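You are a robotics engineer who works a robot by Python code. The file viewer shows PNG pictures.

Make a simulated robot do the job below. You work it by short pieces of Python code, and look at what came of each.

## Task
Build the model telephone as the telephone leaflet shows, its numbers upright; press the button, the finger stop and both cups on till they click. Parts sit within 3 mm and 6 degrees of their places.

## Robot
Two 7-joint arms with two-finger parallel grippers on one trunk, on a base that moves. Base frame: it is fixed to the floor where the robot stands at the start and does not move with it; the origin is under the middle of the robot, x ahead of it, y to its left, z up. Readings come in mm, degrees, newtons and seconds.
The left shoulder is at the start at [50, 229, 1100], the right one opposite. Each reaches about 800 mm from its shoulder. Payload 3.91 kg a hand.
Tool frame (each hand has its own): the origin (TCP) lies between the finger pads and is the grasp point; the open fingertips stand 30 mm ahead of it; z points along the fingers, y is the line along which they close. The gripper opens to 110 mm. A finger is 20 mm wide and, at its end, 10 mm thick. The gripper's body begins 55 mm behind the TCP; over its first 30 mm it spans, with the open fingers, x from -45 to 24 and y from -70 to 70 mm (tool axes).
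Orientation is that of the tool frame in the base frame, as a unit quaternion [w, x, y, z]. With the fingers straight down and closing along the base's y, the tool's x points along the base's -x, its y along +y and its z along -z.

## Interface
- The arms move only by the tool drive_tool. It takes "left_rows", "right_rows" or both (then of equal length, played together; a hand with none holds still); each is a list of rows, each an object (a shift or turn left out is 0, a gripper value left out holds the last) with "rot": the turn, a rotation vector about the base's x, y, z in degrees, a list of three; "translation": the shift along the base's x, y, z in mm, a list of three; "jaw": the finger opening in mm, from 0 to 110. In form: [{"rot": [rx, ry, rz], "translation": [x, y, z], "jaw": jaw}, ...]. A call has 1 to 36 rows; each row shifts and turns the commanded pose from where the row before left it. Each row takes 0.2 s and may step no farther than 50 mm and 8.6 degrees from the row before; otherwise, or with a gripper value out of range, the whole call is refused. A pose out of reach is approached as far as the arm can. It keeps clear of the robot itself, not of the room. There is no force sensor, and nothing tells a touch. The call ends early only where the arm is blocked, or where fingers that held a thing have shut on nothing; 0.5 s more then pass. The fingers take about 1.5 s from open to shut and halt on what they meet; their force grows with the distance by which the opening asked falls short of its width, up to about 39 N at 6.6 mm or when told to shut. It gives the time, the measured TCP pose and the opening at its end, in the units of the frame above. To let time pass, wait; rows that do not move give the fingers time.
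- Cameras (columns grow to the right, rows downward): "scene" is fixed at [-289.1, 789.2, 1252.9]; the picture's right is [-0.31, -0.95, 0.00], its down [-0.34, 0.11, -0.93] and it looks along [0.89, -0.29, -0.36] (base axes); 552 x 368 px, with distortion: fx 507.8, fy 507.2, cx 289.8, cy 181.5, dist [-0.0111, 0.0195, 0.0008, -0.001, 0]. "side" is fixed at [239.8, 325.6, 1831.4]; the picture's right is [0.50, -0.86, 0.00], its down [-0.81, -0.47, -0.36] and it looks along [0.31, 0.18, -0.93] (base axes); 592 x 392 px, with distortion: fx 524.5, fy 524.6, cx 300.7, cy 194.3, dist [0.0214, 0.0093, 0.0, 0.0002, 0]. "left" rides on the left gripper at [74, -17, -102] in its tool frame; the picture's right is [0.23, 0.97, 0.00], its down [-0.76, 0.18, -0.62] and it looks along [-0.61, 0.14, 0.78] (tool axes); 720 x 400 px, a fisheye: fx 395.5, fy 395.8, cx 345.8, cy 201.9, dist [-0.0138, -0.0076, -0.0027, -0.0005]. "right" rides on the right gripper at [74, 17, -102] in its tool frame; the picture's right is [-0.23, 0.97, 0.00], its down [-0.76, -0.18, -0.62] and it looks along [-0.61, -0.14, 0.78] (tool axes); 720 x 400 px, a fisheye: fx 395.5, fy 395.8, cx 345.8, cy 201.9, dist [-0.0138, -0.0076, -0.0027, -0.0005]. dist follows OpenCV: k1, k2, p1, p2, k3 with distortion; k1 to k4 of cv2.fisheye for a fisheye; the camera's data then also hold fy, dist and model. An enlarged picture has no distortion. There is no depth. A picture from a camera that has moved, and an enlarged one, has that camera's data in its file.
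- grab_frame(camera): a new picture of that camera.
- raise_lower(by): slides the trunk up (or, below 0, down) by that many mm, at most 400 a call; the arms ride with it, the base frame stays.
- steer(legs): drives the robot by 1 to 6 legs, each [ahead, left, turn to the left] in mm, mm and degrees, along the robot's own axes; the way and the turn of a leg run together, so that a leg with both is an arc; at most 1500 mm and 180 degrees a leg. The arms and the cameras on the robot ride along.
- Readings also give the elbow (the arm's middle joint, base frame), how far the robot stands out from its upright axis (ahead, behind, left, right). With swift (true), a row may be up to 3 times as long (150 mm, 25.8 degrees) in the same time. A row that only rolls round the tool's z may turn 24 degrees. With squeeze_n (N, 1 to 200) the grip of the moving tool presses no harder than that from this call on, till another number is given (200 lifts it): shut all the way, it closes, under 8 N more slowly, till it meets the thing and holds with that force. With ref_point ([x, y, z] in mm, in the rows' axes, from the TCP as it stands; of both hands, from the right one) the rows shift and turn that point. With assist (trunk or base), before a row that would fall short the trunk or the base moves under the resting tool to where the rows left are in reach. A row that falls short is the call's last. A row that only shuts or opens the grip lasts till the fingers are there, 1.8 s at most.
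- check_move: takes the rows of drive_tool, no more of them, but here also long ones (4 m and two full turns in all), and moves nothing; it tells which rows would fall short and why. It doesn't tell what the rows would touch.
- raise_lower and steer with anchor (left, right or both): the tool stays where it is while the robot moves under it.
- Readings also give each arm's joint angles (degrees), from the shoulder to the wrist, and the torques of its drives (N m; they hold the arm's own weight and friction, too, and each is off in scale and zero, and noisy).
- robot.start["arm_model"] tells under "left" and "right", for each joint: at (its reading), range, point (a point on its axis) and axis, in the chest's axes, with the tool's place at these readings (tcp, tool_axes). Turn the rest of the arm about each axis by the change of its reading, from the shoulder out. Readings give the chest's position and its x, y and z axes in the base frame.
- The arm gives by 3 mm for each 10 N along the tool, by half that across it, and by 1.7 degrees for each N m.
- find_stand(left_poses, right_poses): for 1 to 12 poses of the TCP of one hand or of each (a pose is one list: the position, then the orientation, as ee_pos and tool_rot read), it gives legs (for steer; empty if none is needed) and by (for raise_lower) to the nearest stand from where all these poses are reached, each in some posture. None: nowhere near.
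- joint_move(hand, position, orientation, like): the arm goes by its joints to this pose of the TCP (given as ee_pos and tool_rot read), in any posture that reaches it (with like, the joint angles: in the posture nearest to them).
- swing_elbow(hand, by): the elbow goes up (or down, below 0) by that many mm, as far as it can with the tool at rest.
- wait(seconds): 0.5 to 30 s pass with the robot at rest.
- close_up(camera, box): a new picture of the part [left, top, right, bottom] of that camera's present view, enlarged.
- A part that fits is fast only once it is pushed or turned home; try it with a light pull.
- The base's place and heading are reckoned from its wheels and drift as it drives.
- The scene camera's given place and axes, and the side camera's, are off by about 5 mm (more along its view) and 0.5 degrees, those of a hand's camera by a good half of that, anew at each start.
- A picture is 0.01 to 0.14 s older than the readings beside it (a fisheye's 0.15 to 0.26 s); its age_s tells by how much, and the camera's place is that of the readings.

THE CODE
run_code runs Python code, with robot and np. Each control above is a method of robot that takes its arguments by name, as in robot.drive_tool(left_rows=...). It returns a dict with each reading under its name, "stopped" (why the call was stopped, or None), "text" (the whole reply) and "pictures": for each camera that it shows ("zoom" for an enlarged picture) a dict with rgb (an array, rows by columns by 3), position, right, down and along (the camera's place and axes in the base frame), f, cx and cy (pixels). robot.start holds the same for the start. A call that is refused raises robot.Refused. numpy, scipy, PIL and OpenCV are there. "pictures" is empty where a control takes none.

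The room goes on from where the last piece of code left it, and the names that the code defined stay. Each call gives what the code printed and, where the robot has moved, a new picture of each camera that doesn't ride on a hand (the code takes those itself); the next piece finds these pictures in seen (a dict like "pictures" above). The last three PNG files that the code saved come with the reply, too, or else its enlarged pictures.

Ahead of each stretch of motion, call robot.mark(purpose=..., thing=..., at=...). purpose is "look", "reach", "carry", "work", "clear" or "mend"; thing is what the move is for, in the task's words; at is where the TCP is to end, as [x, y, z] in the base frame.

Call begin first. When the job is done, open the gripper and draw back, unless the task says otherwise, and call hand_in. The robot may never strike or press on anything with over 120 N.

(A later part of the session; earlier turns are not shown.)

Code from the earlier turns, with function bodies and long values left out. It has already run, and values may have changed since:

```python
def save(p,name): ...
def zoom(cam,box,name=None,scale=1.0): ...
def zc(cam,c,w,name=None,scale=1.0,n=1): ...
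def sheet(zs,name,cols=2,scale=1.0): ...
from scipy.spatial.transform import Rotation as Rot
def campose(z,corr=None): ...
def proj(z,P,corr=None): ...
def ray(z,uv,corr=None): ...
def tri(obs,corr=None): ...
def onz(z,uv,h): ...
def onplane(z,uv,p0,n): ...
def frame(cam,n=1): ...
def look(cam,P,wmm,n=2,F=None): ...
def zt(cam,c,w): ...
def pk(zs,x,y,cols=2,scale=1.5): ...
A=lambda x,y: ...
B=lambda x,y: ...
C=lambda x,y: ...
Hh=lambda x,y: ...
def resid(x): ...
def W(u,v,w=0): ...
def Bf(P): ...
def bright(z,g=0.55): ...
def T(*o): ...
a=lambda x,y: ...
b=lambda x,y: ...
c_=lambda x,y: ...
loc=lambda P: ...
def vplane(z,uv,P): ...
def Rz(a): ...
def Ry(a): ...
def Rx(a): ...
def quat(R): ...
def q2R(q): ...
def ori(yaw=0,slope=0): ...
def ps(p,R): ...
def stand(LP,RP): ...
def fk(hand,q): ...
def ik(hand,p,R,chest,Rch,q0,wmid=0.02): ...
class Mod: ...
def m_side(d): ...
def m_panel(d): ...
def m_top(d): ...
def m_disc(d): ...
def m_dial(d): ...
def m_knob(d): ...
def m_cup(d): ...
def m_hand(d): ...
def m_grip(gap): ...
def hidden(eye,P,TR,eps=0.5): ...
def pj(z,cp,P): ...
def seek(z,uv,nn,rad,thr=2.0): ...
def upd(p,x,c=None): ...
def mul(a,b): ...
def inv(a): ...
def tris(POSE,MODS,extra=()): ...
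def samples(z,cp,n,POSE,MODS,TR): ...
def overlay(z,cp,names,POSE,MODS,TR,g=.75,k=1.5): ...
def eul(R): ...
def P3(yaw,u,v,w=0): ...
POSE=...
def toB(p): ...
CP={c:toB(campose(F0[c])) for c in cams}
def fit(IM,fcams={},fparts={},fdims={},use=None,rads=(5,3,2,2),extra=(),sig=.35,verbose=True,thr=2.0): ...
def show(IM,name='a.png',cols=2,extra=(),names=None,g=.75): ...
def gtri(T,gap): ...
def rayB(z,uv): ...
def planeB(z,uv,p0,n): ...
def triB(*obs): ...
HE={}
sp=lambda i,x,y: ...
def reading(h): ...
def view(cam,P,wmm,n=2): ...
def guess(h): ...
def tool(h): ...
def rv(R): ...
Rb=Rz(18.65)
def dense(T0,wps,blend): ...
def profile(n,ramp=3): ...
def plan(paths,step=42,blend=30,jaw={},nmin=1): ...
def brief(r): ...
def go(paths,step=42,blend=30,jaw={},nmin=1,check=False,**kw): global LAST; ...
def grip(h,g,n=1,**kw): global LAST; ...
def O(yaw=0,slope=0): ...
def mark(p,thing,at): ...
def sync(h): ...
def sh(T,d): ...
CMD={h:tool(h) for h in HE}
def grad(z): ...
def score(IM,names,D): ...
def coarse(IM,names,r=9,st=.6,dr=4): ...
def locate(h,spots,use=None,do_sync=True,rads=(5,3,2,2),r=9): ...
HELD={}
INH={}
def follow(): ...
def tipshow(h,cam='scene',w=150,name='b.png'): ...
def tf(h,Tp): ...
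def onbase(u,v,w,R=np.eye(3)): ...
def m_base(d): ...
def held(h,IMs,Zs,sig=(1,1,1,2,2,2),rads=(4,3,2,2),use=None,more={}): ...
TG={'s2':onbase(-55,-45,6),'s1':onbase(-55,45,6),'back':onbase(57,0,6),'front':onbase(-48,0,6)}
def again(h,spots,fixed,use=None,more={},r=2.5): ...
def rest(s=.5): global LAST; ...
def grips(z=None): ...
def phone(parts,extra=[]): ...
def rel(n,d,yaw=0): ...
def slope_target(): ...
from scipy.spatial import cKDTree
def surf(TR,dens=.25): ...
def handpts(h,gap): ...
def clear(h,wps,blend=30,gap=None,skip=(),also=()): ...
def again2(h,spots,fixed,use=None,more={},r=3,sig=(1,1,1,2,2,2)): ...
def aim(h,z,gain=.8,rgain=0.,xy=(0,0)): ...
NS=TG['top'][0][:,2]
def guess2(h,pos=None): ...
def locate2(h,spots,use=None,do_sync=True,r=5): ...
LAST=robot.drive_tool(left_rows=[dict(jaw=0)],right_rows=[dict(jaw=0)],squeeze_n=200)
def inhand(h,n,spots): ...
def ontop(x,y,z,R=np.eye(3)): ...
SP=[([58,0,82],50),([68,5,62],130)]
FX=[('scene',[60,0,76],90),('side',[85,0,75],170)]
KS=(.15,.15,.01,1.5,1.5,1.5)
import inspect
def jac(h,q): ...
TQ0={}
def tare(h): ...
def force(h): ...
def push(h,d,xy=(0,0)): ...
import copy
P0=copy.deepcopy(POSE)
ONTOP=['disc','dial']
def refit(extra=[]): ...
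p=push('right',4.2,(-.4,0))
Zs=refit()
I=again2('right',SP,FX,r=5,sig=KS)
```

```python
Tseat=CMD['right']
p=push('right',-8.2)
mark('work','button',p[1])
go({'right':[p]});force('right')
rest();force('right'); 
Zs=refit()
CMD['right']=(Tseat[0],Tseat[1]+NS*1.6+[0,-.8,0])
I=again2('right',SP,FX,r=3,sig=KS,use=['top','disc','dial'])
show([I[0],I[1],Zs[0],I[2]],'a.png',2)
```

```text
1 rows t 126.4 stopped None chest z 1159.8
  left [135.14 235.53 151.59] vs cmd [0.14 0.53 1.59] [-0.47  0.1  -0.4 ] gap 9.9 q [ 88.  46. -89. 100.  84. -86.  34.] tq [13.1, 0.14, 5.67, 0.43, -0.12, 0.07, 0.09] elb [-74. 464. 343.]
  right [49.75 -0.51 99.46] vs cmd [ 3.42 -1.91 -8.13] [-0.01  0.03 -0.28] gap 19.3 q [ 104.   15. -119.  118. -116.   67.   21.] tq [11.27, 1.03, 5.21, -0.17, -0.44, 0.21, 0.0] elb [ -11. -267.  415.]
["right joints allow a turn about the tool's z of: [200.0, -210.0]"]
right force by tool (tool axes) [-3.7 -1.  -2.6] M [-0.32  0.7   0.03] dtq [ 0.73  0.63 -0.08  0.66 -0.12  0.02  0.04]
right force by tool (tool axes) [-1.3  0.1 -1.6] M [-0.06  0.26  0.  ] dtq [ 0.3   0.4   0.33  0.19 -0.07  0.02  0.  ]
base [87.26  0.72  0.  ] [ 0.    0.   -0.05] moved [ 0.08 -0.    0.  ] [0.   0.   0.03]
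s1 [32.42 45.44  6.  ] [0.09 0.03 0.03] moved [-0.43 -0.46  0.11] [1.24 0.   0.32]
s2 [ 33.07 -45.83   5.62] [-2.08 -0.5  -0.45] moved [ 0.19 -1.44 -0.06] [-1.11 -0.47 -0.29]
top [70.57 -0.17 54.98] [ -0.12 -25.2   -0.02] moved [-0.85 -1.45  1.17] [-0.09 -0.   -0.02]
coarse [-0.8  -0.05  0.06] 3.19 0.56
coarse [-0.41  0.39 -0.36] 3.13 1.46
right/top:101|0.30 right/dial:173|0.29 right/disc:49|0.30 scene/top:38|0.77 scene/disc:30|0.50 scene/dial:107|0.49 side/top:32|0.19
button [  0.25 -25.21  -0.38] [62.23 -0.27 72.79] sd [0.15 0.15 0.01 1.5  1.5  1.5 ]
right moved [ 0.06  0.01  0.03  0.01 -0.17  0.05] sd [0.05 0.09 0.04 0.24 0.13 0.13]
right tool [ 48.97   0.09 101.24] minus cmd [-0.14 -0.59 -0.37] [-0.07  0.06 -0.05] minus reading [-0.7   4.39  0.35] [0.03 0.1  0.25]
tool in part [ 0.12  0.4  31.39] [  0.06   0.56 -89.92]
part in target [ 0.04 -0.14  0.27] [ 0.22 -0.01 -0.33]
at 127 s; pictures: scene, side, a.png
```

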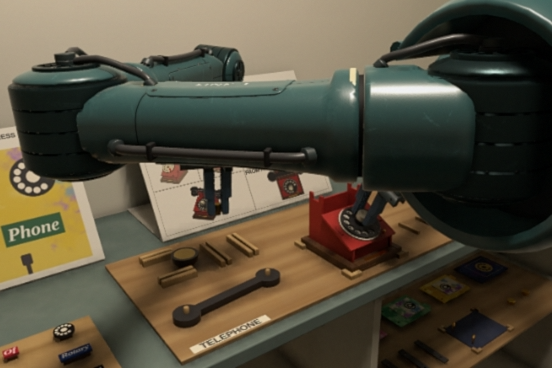

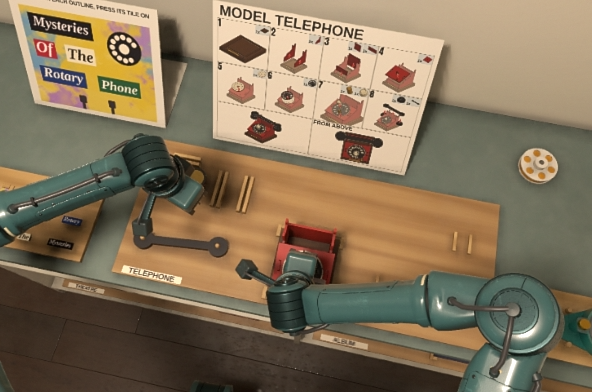

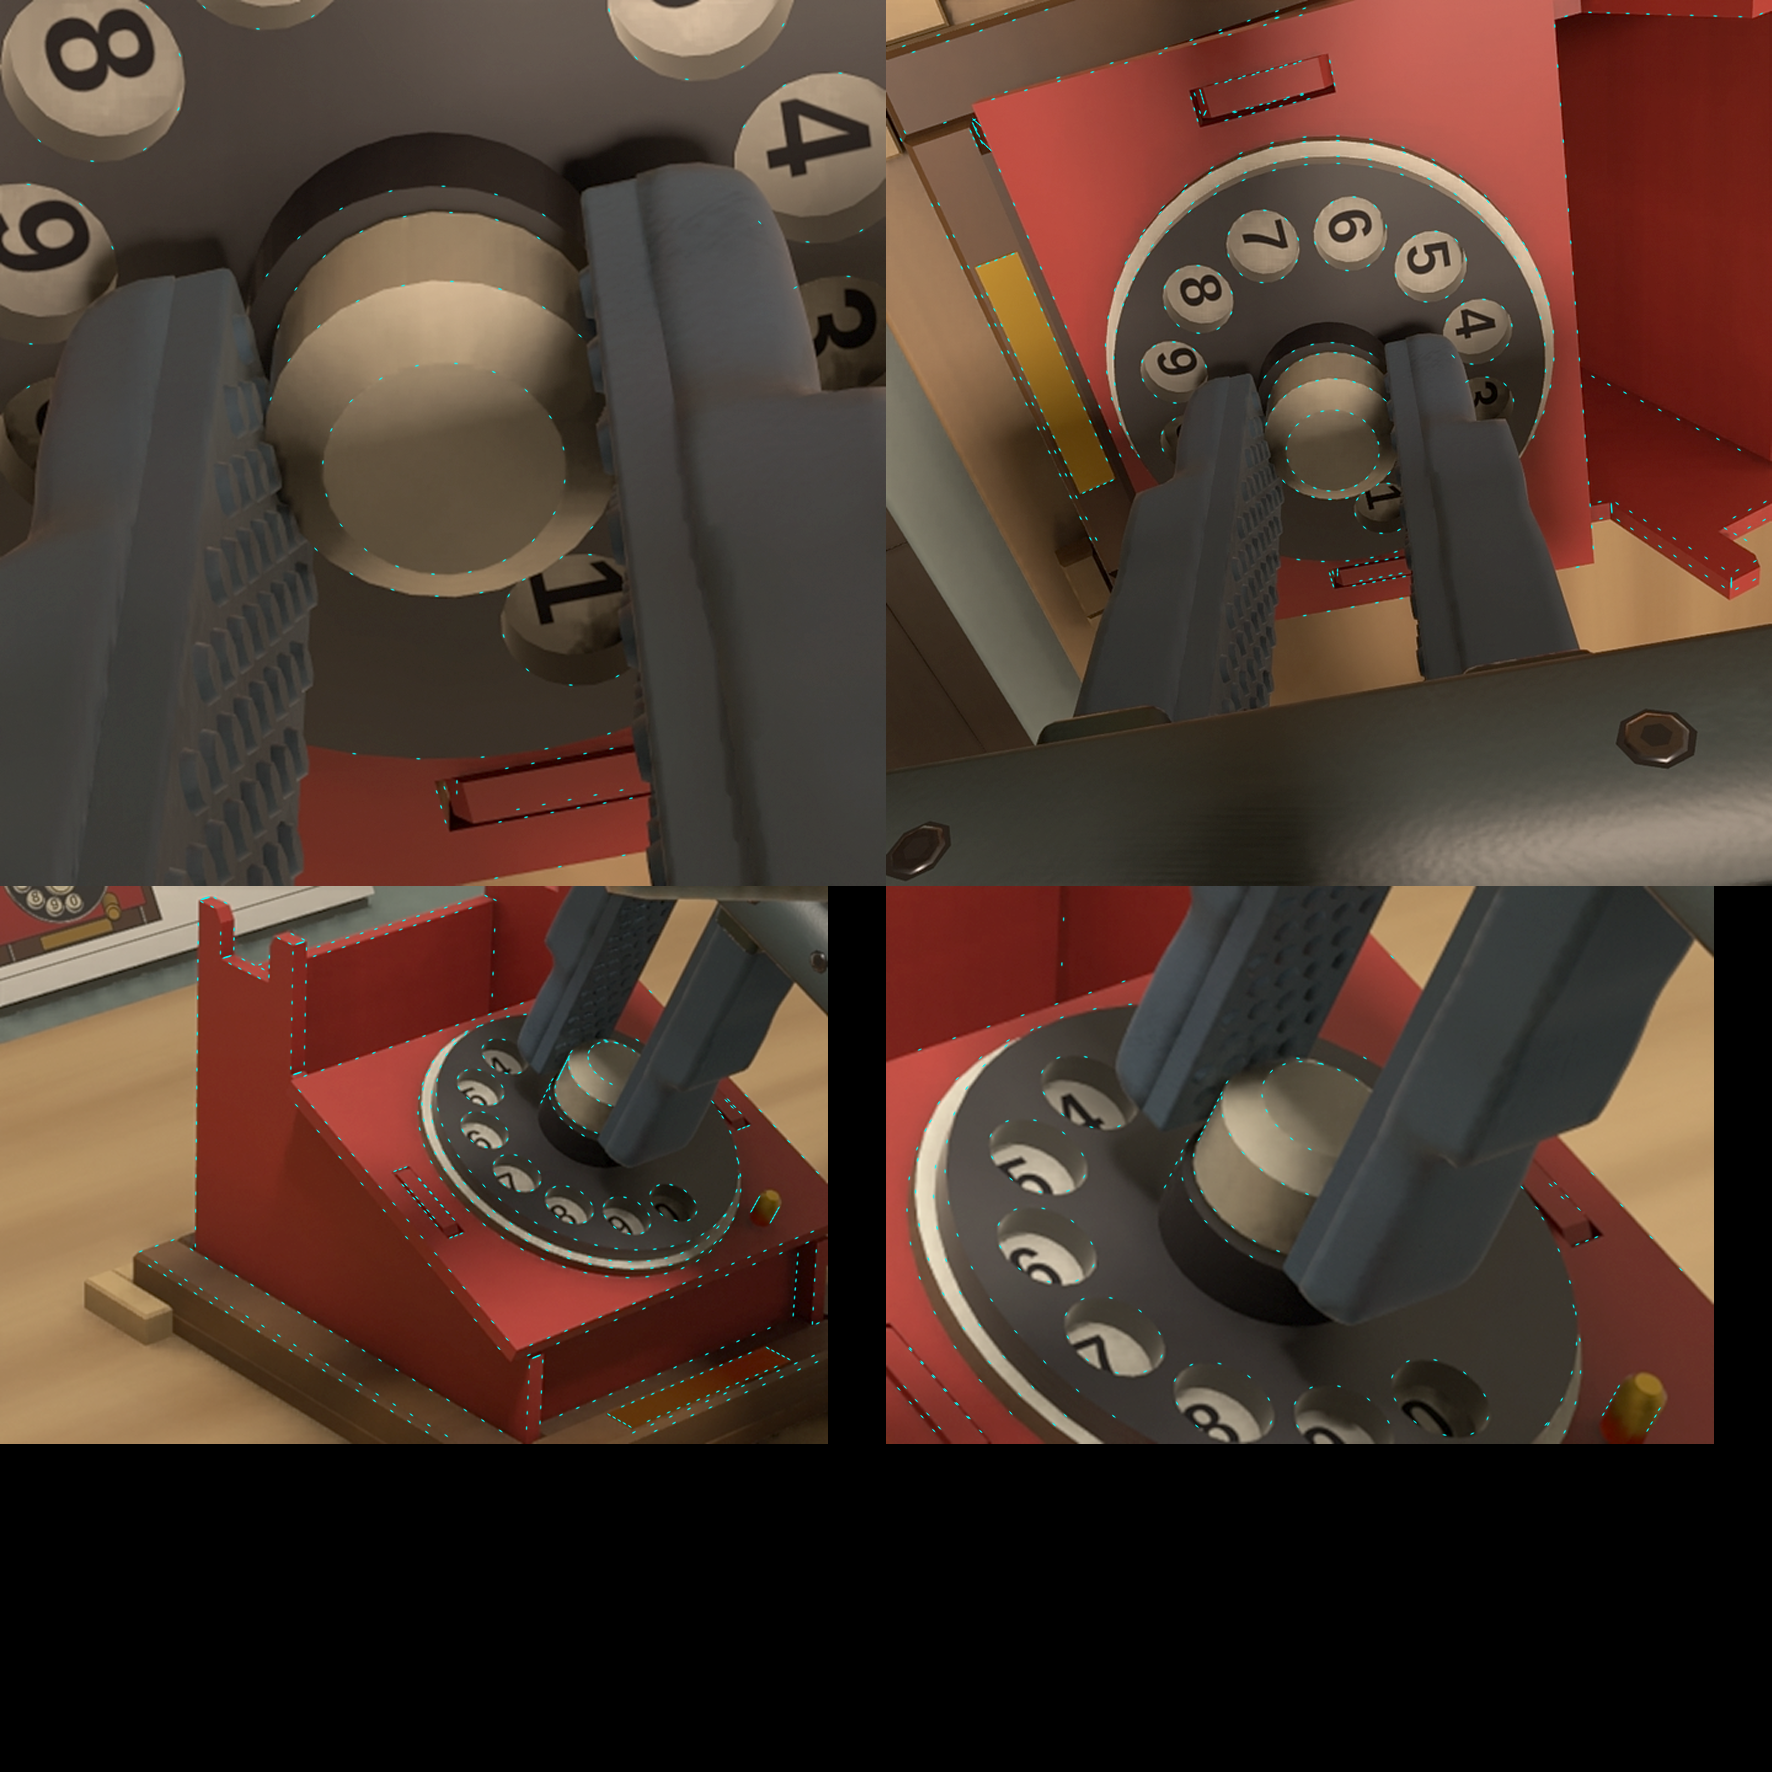

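```python
p=push('right',1.9,(.5,0))
mark('work','button',p[1])
go({'right':[p]});force('right')
mark('clear','button',p[1])
grip('right',32);HELD.pop('right');ONTOP.append('button');TG.pop('button')
rest();Zs=refit();show(Zs,'a.png',2)
TG['stop']=ontop(-34.06,-28.7,4,Rz(100))
pl=[tf('left',rel('stop',[0,0,75])),tf('left',rel('stop',[0,0,28]))]
print([ (np.round(eul(O(40,25).T@x[0]),1),x[1].round(1)) for x in pl])
c=POSE['cupR'][1]
pr=[(CMD['right'][0],CMD['right'][1]+NS*50),(O(-75,8),np.array([65,-170,150.])),(O(-70,0),np.array([c[0],c[1],120.])),(O(-70,0),np.array([c[0],c[1],72.]))]
clear('left',pl);clear('right',pr,gap=40)
go({'left':pl,'right':pr},check=True)
```

```text
1 rows t 127.3 stopped None chest z 1160.0
  left [135.04 235.56 151.39] vs cmd [0.04 0.56 1.39] [-0.47  0.1  -0.4 ] gap 9.9 q [ 88.  46. -89. 100.  84. -85.  34.] tq [12.63, 0.08, 5.69, 0.32, -0.08, 0.06, 0.07] elb [-77. 461. 344.]
  right [ 48.72   1.54 100.94] vs cmd [-1.05  0.94  1.42] [ 0.06 -0.03 -0.23] gap 19.3 q [ 104.   15. -119.  118. -116.   67.   21.] tq [11.04, 0.43, 5.6, -0.77, -0.29, 0.15, -0.09] elb [ -13. -268.  416.]
["right joints allow a turn about the tool's z of: [200.0, -210.0]"]
right force by tool (tool axes) [-0.2  0.6 -1.5] M [ 0.18  0.05 -0.05] dtq [ 0.5   0.03  0.31  0.06  0.03 -0.04 -0.05]
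t 127.9 right gap 32.2 None pos vs cmd [-1.91 -0.04  0.72]
base [87.26  0.71  0.  ] [ 0.    0.   -0.04] moved [ 0.   -0.01  0.  ] [0.   0.   0.01]
s1 [32.48 45.35  5.94] [-0.22 -0.    0.05] moved [ 0.06 -0.09 -0.06] [-0.31 -0.03  0.02]
s2 [ 32.47 -44.61   5.76] [-0.46  0.05 -0.51] moved [-0.6   1.23  0.14] [ 1.62  0.54 -0.05]
top [71.03  0.47 53.97] [  0.01 -25.15   0.  ] moved [ 0.46  0.64 -1.01] [0.12 0.05 0.07]
[(array([ 0.2, -0.1, -0.2]), array([-11. , -30.6, 141.9])), (array([ 0.2, -0.1, -0.2]), array([  9. , -30.6,  99.4]))]
hand clear [110, 106, 101, 98, 97, 96, 96, 85, 74, 65, 57, 51, 48, 49, 49, 43, 41, 41, 44, 47, 51, 51, 47, 38, 26]
part clear [108, 108, 102, 98, 95, 93, 94, 94, 83, 74, 65, 59, 55, 54, 53, 46, 40, 38, 39, 42, 46, 47, 44, 35, 21]
hand clear [8, 12, 22, 31, 37, 41, 43, 42, 41, 44, 52, 62, 74, 87, 99, 109, 100, 91, 84, 78, 72, 63, 52, 37, 22]
12 rows every row is in reach
at 128 s; pictures: scene, side, a.png
```

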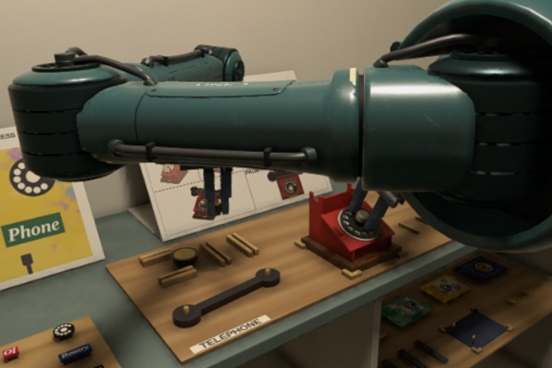

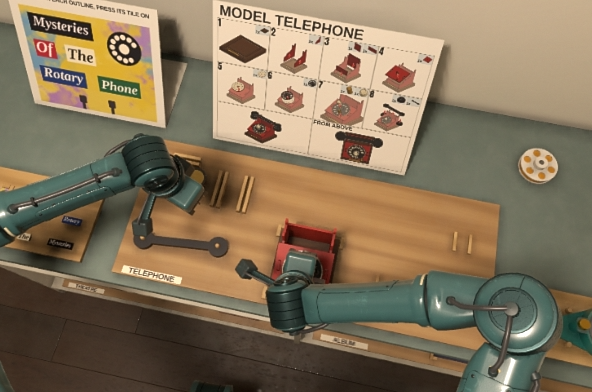

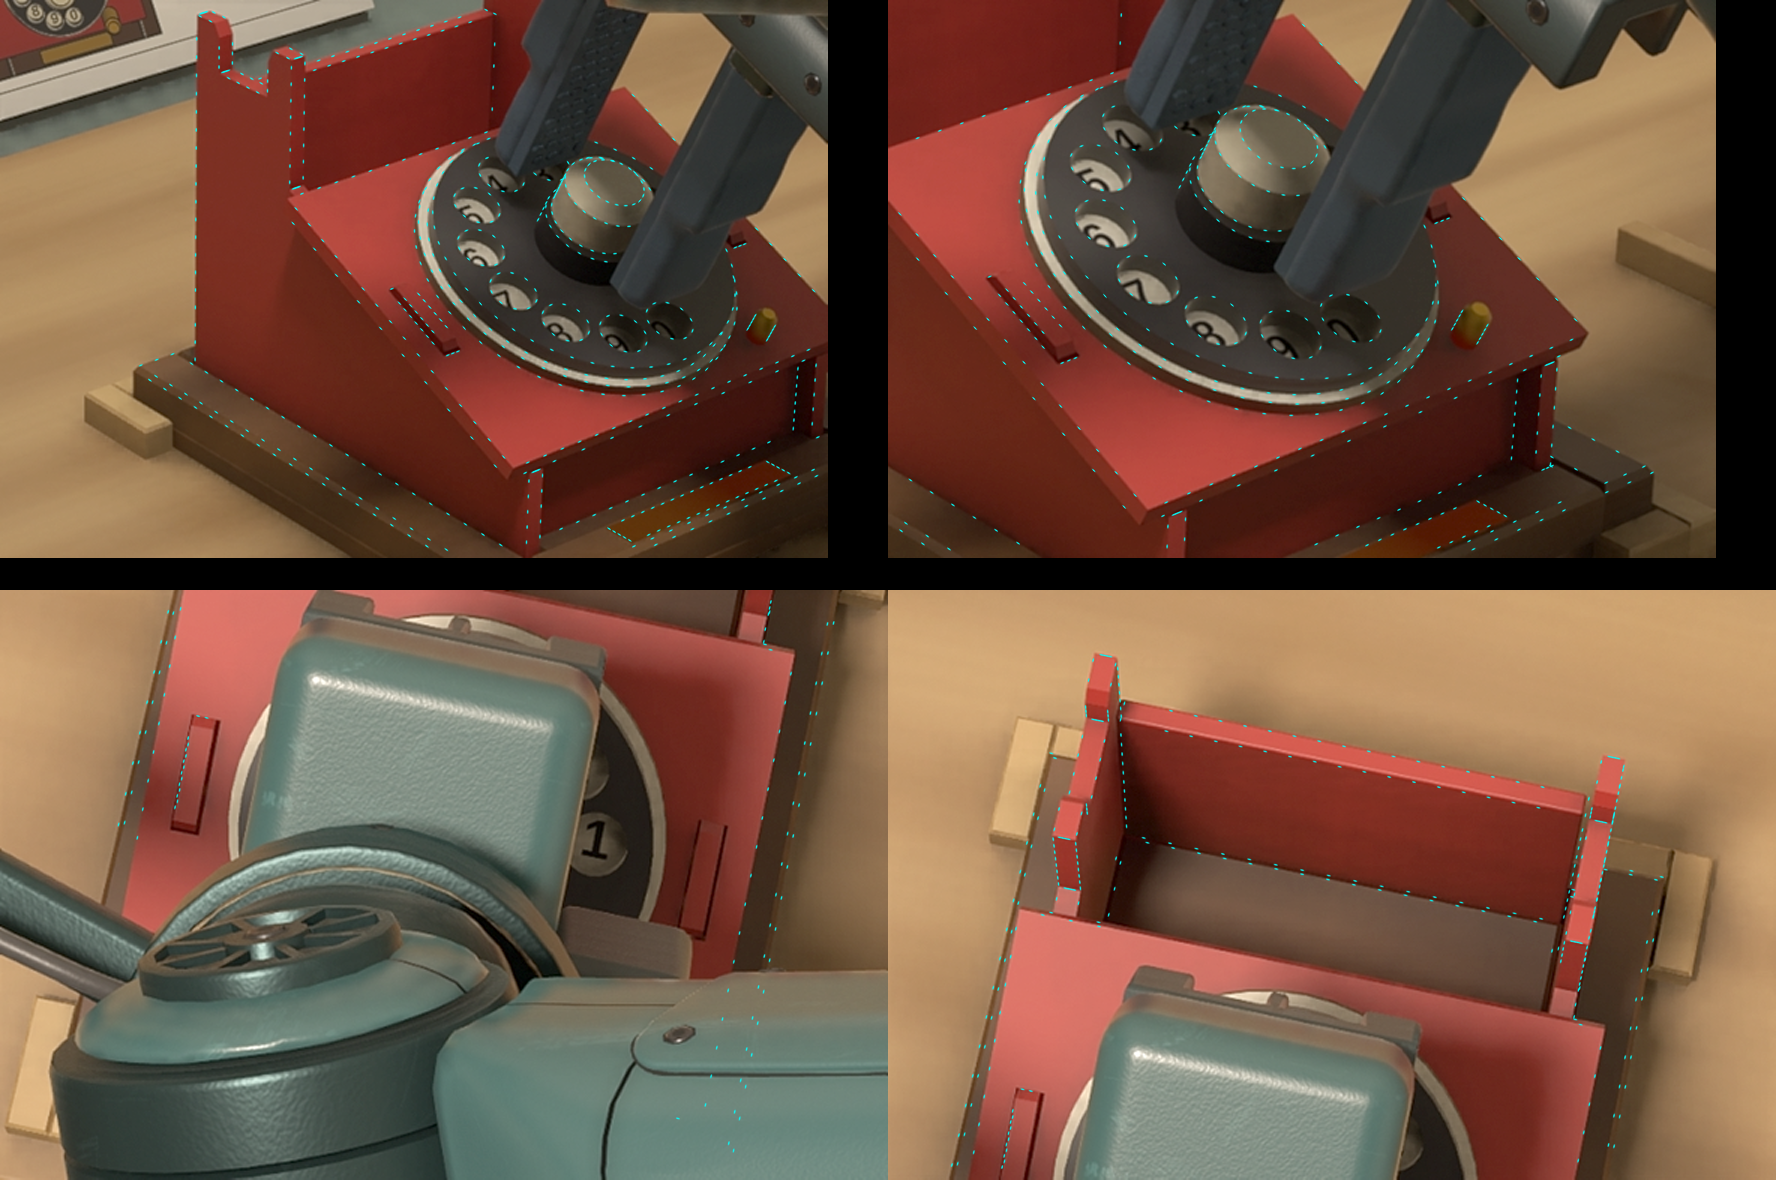

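```python
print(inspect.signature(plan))
if 'plan0' not in globals(): plan0=plan
LAG={}
def plan(paths,step=42,blend=30,jaw={},nmin=1):
    if not LAG: return plan0(paths,step,blend,jaw,nmin)
    o={}
    for h in paths:
        r=plan0({h:paths[h]},step,blend,{h:jaw[h]} if h in jaw else {},nmin)
        for k,v in r.items(): o[k]=[{'translation':[0,0,0]} for _ in range(LAG.get(h,0))]+v
    n=max(len(v) for v in o.values())
    return {k:v+[{'translation':[0,0,0]} for _ in range(n-len(v))] for k,v in o.items()}
def roll(rows):
    T={}
    for h in ['left','right']:
        R,p=CMD[h];L=[];n=len(next(iter(rows.values())))
        for r in rows.get(h+'_rows',[{}]*n):
            p=p+Rb.T@np.array(r.get('translation',[0,0,0]),float);R=Rot.from_rotvec(np.radians(Rb.T@np.array(r.get('rot',[0,0,0]),float))).as_matrix()@R;L.append((R,p))
        T[h]=L
    return T
def between(rows,gl=40,gr=40):
    T=roll(rows);A=handpts('left',gl);B=handpts('right',gr)
    print('hands apart',[int(cKDTree(A@a[0].T+a[1]).query(B@b[0].T+b[1])[0].min()) for a,b in zip(T['left'],T['right'])]);return T
LAG={'left':2}
rows=plan({'left':pl,'right':pr},42,30,{'right':[(.4,66)]})
print(rows.keys(),rows['right_rows'][5]);T=between(rows,10,40);print(T['left'][-1][1],T['right'][-1][1])
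go({'left':pl,'right':pr},jaw={'right':[(.4,66)]},check=True)
```

```text
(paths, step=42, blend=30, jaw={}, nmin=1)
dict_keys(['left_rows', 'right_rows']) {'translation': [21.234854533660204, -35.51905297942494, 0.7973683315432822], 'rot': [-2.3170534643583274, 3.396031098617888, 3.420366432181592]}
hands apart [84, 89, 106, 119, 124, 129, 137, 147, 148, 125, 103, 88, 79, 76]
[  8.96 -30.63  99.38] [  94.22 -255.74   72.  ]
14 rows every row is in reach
at 128 s; pictures: scene, side
```

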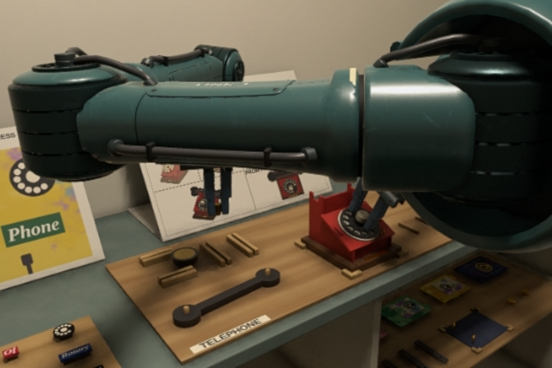

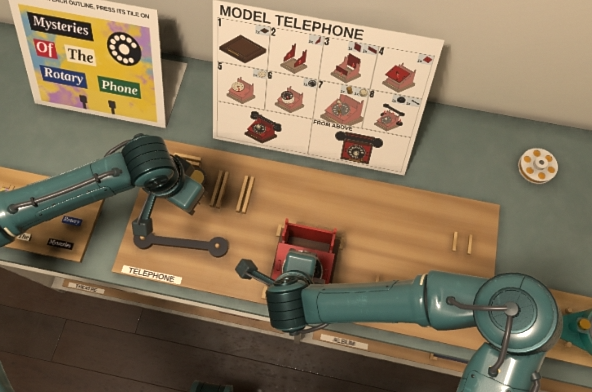

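```python
mark('carry','finger stop',pl[-1][1])
go({'left':pl,'right':pr},jaw={'right':[(.4,66)]});LAG={}
rest();tare('left')
Zs=refit()
pg=TG['stop'][1];print(pg)
I=locate2('left',[(pg+[20,15,10],110),(pg+[-5,0,10],60)],use=['base','top','disc','dial','button','s1','s2'])
J=[view('right',[94,-256,15],110),view('scene',pg+[-5,0,15],90)]
show(I+J,'a.png',2)
```

```text
14 rows t 131.5 stopped None chest z 1159.4
  left [ 10.21 -29.22  99.29] vs cmd [ 1.25  1.41 -0.09] [ 0.07 -0.36 -0.49] gap 9.9 q [ 78.   4. -96. 110.  52. -95. 147.] tq [11.36, -0.77, 5.45, 1.79, -0.5, -0.04, 0.01] elb [  0. 257. 286.]
  right [  93.56 -253.06   73.04] vs cmd [-0.67  2.67  1.04] [-0.24 -0.08  0.06] gap 66.4 q [ 103.   53. -123.  102.  -87.   66.  -64.] tq [10.38, -0.76, 5.84, -0.49, 0.05, 0.05, -0.05] elb [-113. -439.  385.]
["left joints allow a turn about the tool's z of: [340.0, -50.0]", "right joints allow a turn about the tool's z of: [240.0, -110.0]"]
base [87.26  0.71  0.  ] [ 0.    0.   -0.07] moved [-0. -0.  0.] [ 0.    0.   -0.03]
s1 [32.38 45.44  6.02] [-0.15  0.05  0.05] moved [-0.1   0.09  0.07] [ 0.06  0.05 -0.  ]
s2 [ 32.49 -44.61   5.92] [-0.46 -0.02 -0.5 ] moved [ 0.03 -0.    0.16] [ 0.01 -0.07  0.01]
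top [71.06  0.46 53.96] [  0.02 -25.1   -0.  ] moved [ 0.03 -0.01 -0.01] [0.01 0.05 0.  ]
[ 38.53 -28.24  43.13]
coarse [-0.32  1.43  1.31] 2.38 0.59
left/base:223|0.56 left/top:113|0.17 left/disc:35|1.12 left/dial:46|0.26 left/button:22|0.60 left/s1:9|0.19 left/s2:47|0.75
left moved [-0.05  0.14  0.08  0.38 -0.21  0.62] sd [0.02 0.04 0.02 0.09 0.08 0.1 ]
left tool [  9.99 -31.45  98.45] minus cmd [ 1.03 -0.82 -0.93] [ 0.08 -0.28 -0.23] minus reading [-0.71  3.28  0.05] [-0.02  0.1   0.36]
at 132 s; pictures: scene, side, a.png
```

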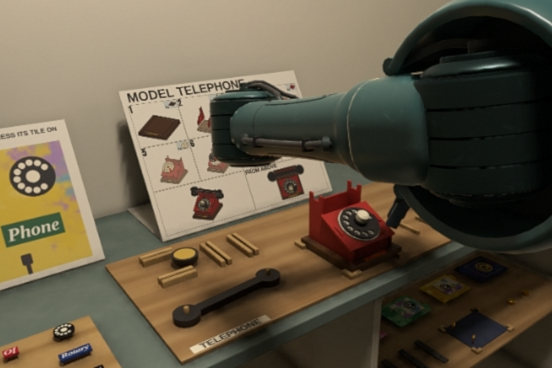

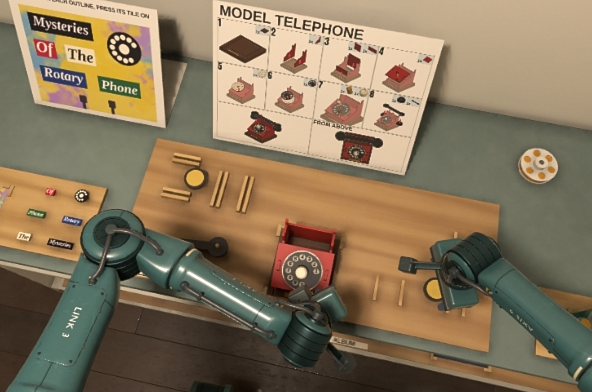

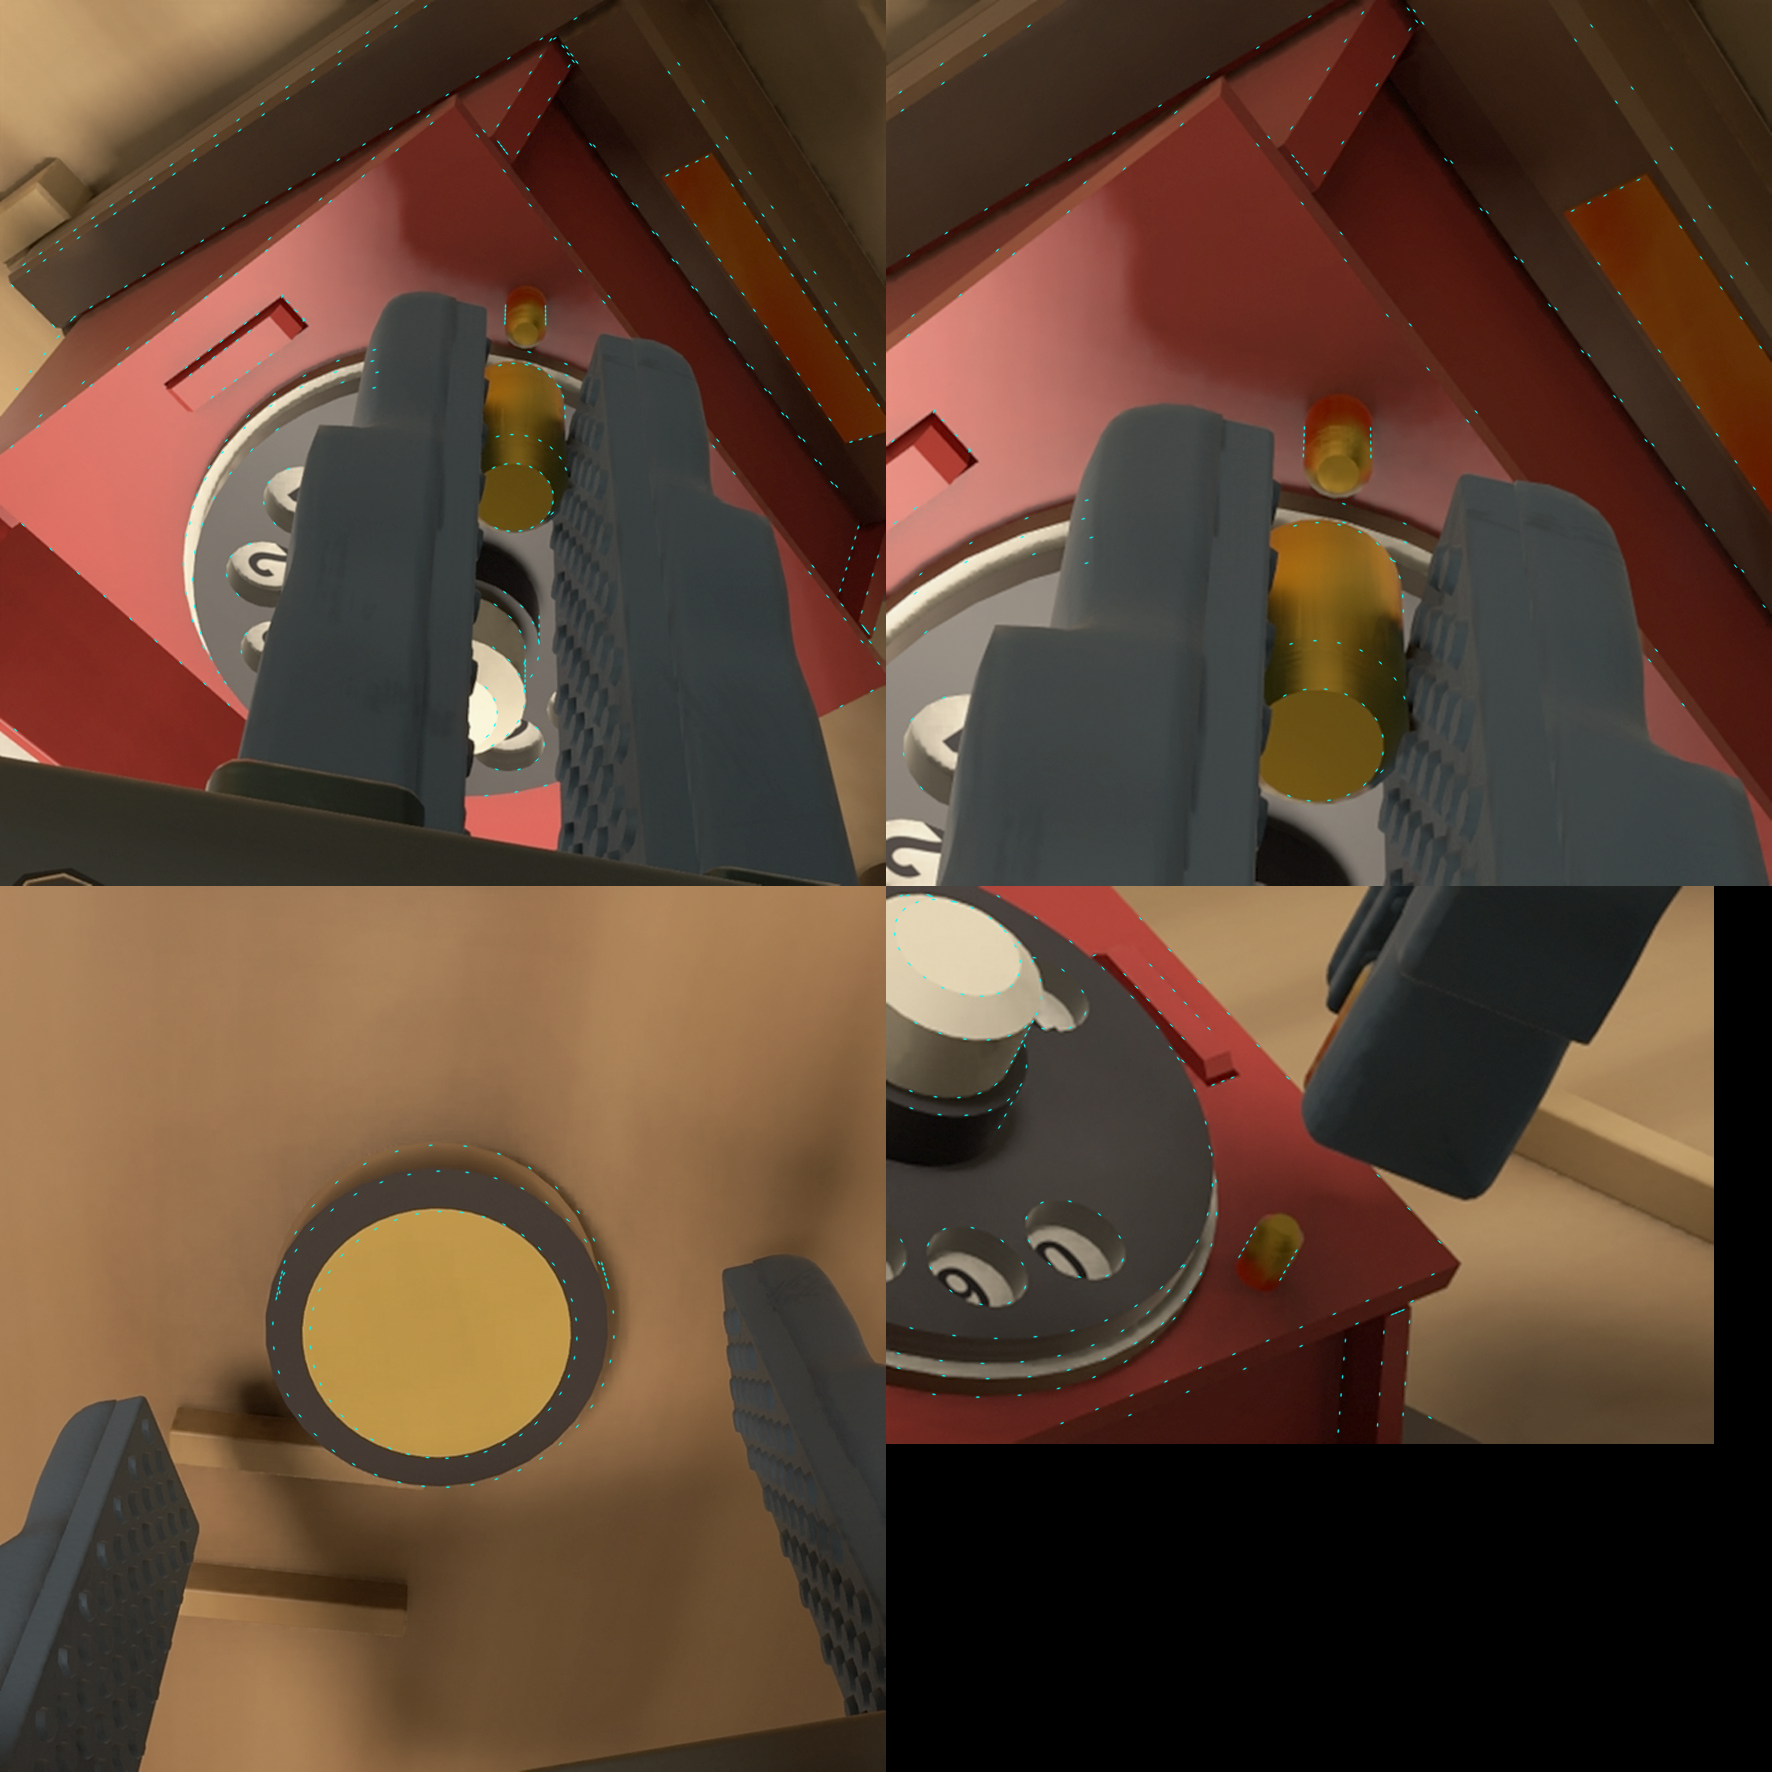

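```python
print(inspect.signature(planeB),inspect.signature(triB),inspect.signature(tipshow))
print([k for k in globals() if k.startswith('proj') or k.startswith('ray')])
print(type(I[0]), I[0].keys() if hasattr(I[0],'keys') else len(I[0]))
SL=[(pg+[20,15,10],110),(pg+[-5,0,10],60)];FL=[('scene',pg+[-5,0,15],90),('side',pg+[10,10,15],120)]
UL=['top','dial','button','s1']
I=again2('left',SL,FL,r=.4,sig=(.15,.15,.01,1.5,1.5,1.5),use=UL)
K=locate2('right',[([94,-256,15],110)],use=['cupR'],r=3)
show([I[1],I[3],K[0]],'a.png',2)
```

```text
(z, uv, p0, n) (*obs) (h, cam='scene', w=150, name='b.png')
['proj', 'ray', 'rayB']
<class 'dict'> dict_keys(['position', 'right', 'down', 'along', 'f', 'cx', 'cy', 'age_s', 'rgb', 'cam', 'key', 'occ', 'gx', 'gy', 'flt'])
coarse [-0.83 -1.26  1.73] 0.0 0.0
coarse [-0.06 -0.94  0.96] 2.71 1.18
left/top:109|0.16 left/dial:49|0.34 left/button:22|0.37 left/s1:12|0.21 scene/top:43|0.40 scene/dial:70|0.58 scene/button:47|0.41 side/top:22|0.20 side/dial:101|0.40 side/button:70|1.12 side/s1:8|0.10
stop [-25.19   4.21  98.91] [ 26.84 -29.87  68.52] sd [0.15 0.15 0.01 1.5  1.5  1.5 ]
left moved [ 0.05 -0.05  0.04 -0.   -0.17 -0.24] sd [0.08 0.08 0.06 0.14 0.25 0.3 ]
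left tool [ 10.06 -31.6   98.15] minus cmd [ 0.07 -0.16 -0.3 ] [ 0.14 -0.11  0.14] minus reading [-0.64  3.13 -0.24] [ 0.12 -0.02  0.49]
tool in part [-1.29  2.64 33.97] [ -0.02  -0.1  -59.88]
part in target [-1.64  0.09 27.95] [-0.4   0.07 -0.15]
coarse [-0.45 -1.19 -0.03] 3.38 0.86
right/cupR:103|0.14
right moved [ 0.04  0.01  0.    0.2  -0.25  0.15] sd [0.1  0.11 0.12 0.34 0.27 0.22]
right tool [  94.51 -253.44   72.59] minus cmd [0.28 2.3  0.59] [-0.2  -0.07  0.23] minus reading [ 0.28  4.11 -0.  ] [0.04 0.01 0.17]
at 132 s; pictures: a.png
```

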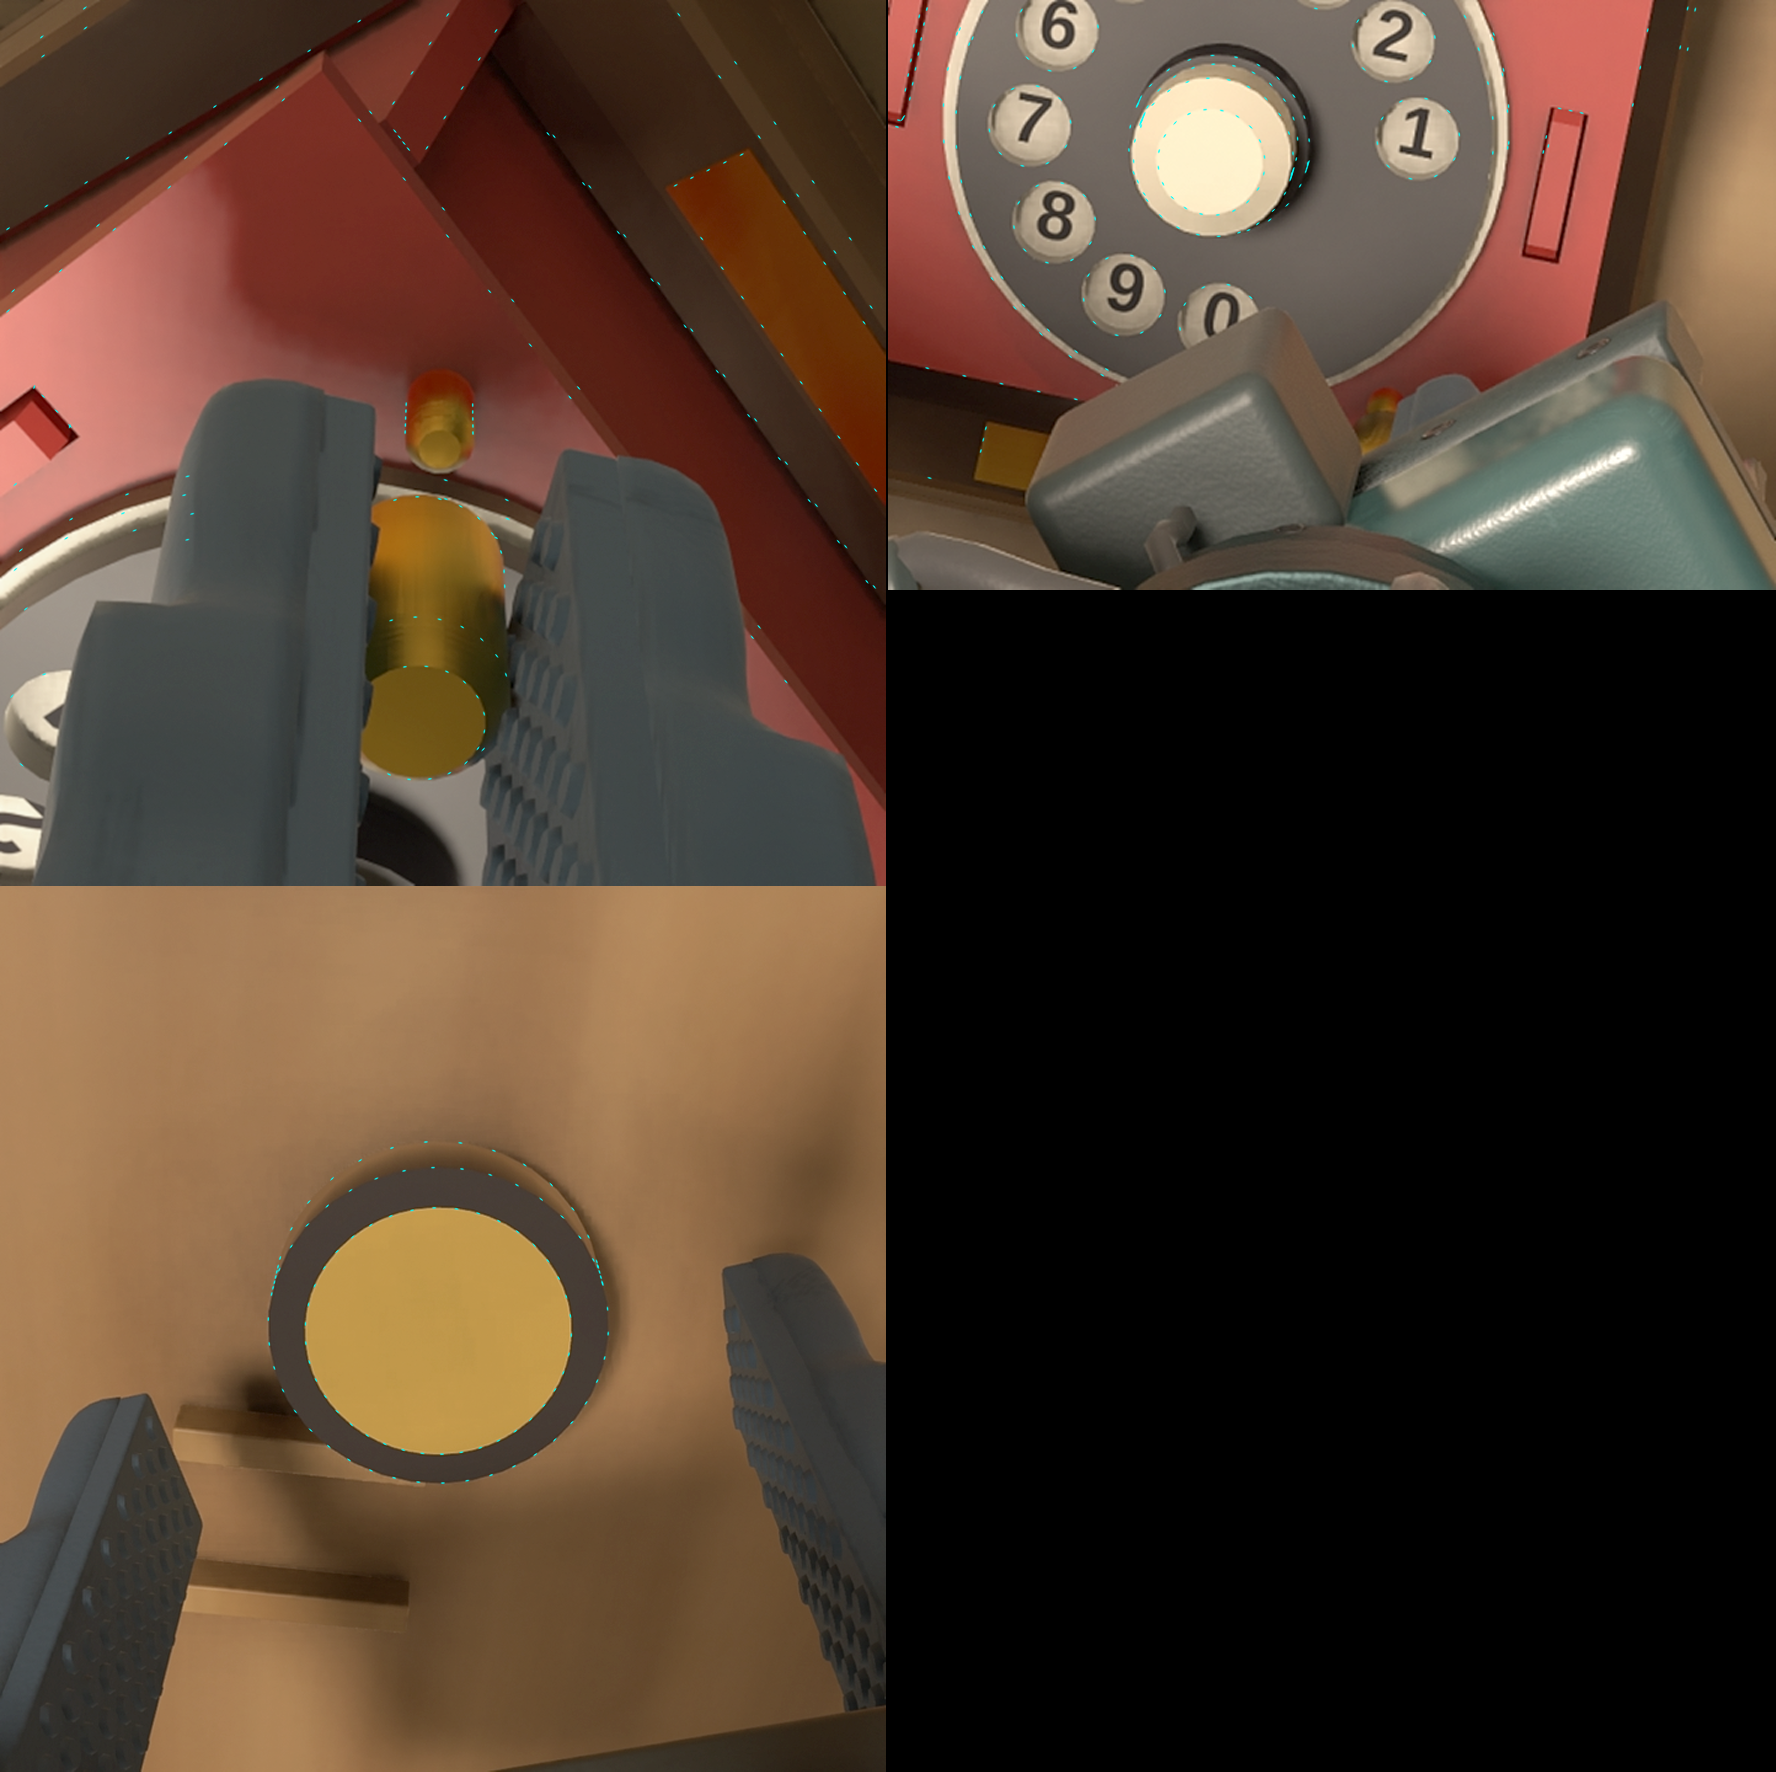

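```python
print(INH['left'])
INH['left']=(INH['left'][0],np.array([-3.72,0.05,35.49]));follow()
def lstop(verbose=True):
    CP['left']=mul(CMD['left'],HE['left']);follow()
    IM=[view('left',*s) for s in SL]
    CP['left']=sh(CP['left'],-coarse(IM,UL,r=2,st=.3,dr=2));follow()
    fit(IM,{'left':(.15,1.5)},use=UL,rads=(5,3,2,2));follow();sync('left')
    e=mul(inv(TG['stop']),POSE['stop']);print('stop in target',e[1].round(2),rv(e[0]).round(2))
    return IM
SL=[(pg+[20,15,10],110),(pg+[-5,0,10],45),(pg+[25,15,10],170)]
I=lstop()
P0=POSE['stop'];fit(I[:2],{},{'stop':[.1,.1,.01,.5,.5,.5]},use=['stop'],rads=(5,3,2));print('stop in tool',mul(inv(tool('left')),POSE['stop'])[1]);POSE['stop']=P0
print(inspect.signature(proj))
import cv2
from PIL import Image
def ring(z,T,r,h,col=(0,255,0)):
    a=np.linspace(0,2*np.pi,24,endpoint=False);X=np.c_[r*np.cos(a),r*np.sin(a),a*0+h]@T[0].T+T[1];return X
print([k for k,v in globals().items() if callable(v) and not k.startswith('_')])
```

```text
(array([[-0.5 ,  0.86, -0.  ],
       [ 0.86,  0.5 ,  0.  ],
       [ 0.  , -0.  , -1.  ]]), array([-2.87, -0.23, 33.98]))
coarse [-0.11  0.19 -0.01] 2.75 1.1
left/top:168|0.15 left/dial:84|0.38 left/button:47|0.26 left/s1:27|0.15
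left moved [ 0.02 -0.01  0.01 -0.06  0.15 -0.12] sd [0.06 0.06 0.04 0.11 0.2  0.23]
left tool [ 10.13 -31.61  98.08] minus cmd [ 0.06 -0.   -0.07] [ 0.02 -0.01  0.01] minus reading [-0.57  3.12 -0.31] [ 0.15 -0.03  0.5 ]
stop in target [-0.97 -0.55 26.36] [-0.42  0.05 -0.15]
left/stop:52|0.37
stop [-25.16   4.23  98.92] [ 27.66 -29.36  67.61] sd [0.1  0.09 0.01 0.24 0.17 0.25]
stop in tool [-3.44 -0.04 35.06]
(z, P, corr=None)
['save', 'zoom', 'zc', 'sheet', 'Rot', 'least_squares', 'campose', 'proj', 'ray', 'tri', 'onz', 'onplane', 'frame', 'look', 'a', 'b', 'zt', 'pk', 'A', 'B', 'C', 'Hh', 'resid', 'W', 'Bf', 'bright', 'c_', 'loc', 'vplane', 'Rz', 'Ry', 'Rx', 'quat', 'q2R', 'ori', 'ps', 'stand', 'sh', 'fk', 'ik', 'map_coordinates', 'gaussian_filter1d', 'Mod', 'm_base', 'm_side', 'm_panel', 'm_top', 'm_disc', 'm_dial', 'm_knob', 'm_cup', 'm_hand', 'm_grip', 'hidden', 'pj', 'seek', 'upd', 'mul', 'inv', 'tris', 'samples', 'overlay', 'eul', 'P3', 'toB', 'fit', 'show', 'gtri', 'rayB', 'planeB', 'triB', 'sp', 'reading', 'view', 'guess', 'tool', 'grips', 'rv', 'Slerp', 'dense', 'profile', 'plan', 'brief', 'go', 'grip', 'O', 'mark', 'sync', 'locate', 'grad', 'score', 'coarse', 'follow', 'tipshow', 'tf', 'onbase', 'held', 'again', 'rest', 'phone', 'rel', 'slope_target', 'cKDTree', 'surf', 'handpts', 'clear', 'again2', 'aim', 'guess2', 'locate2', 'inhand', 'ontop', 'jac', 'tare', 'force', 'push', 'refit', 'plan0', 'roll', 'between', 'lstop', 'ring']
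at 132 s; pictures: 874_zoom.png, 875_zoom.png, 876_zoom.png
```

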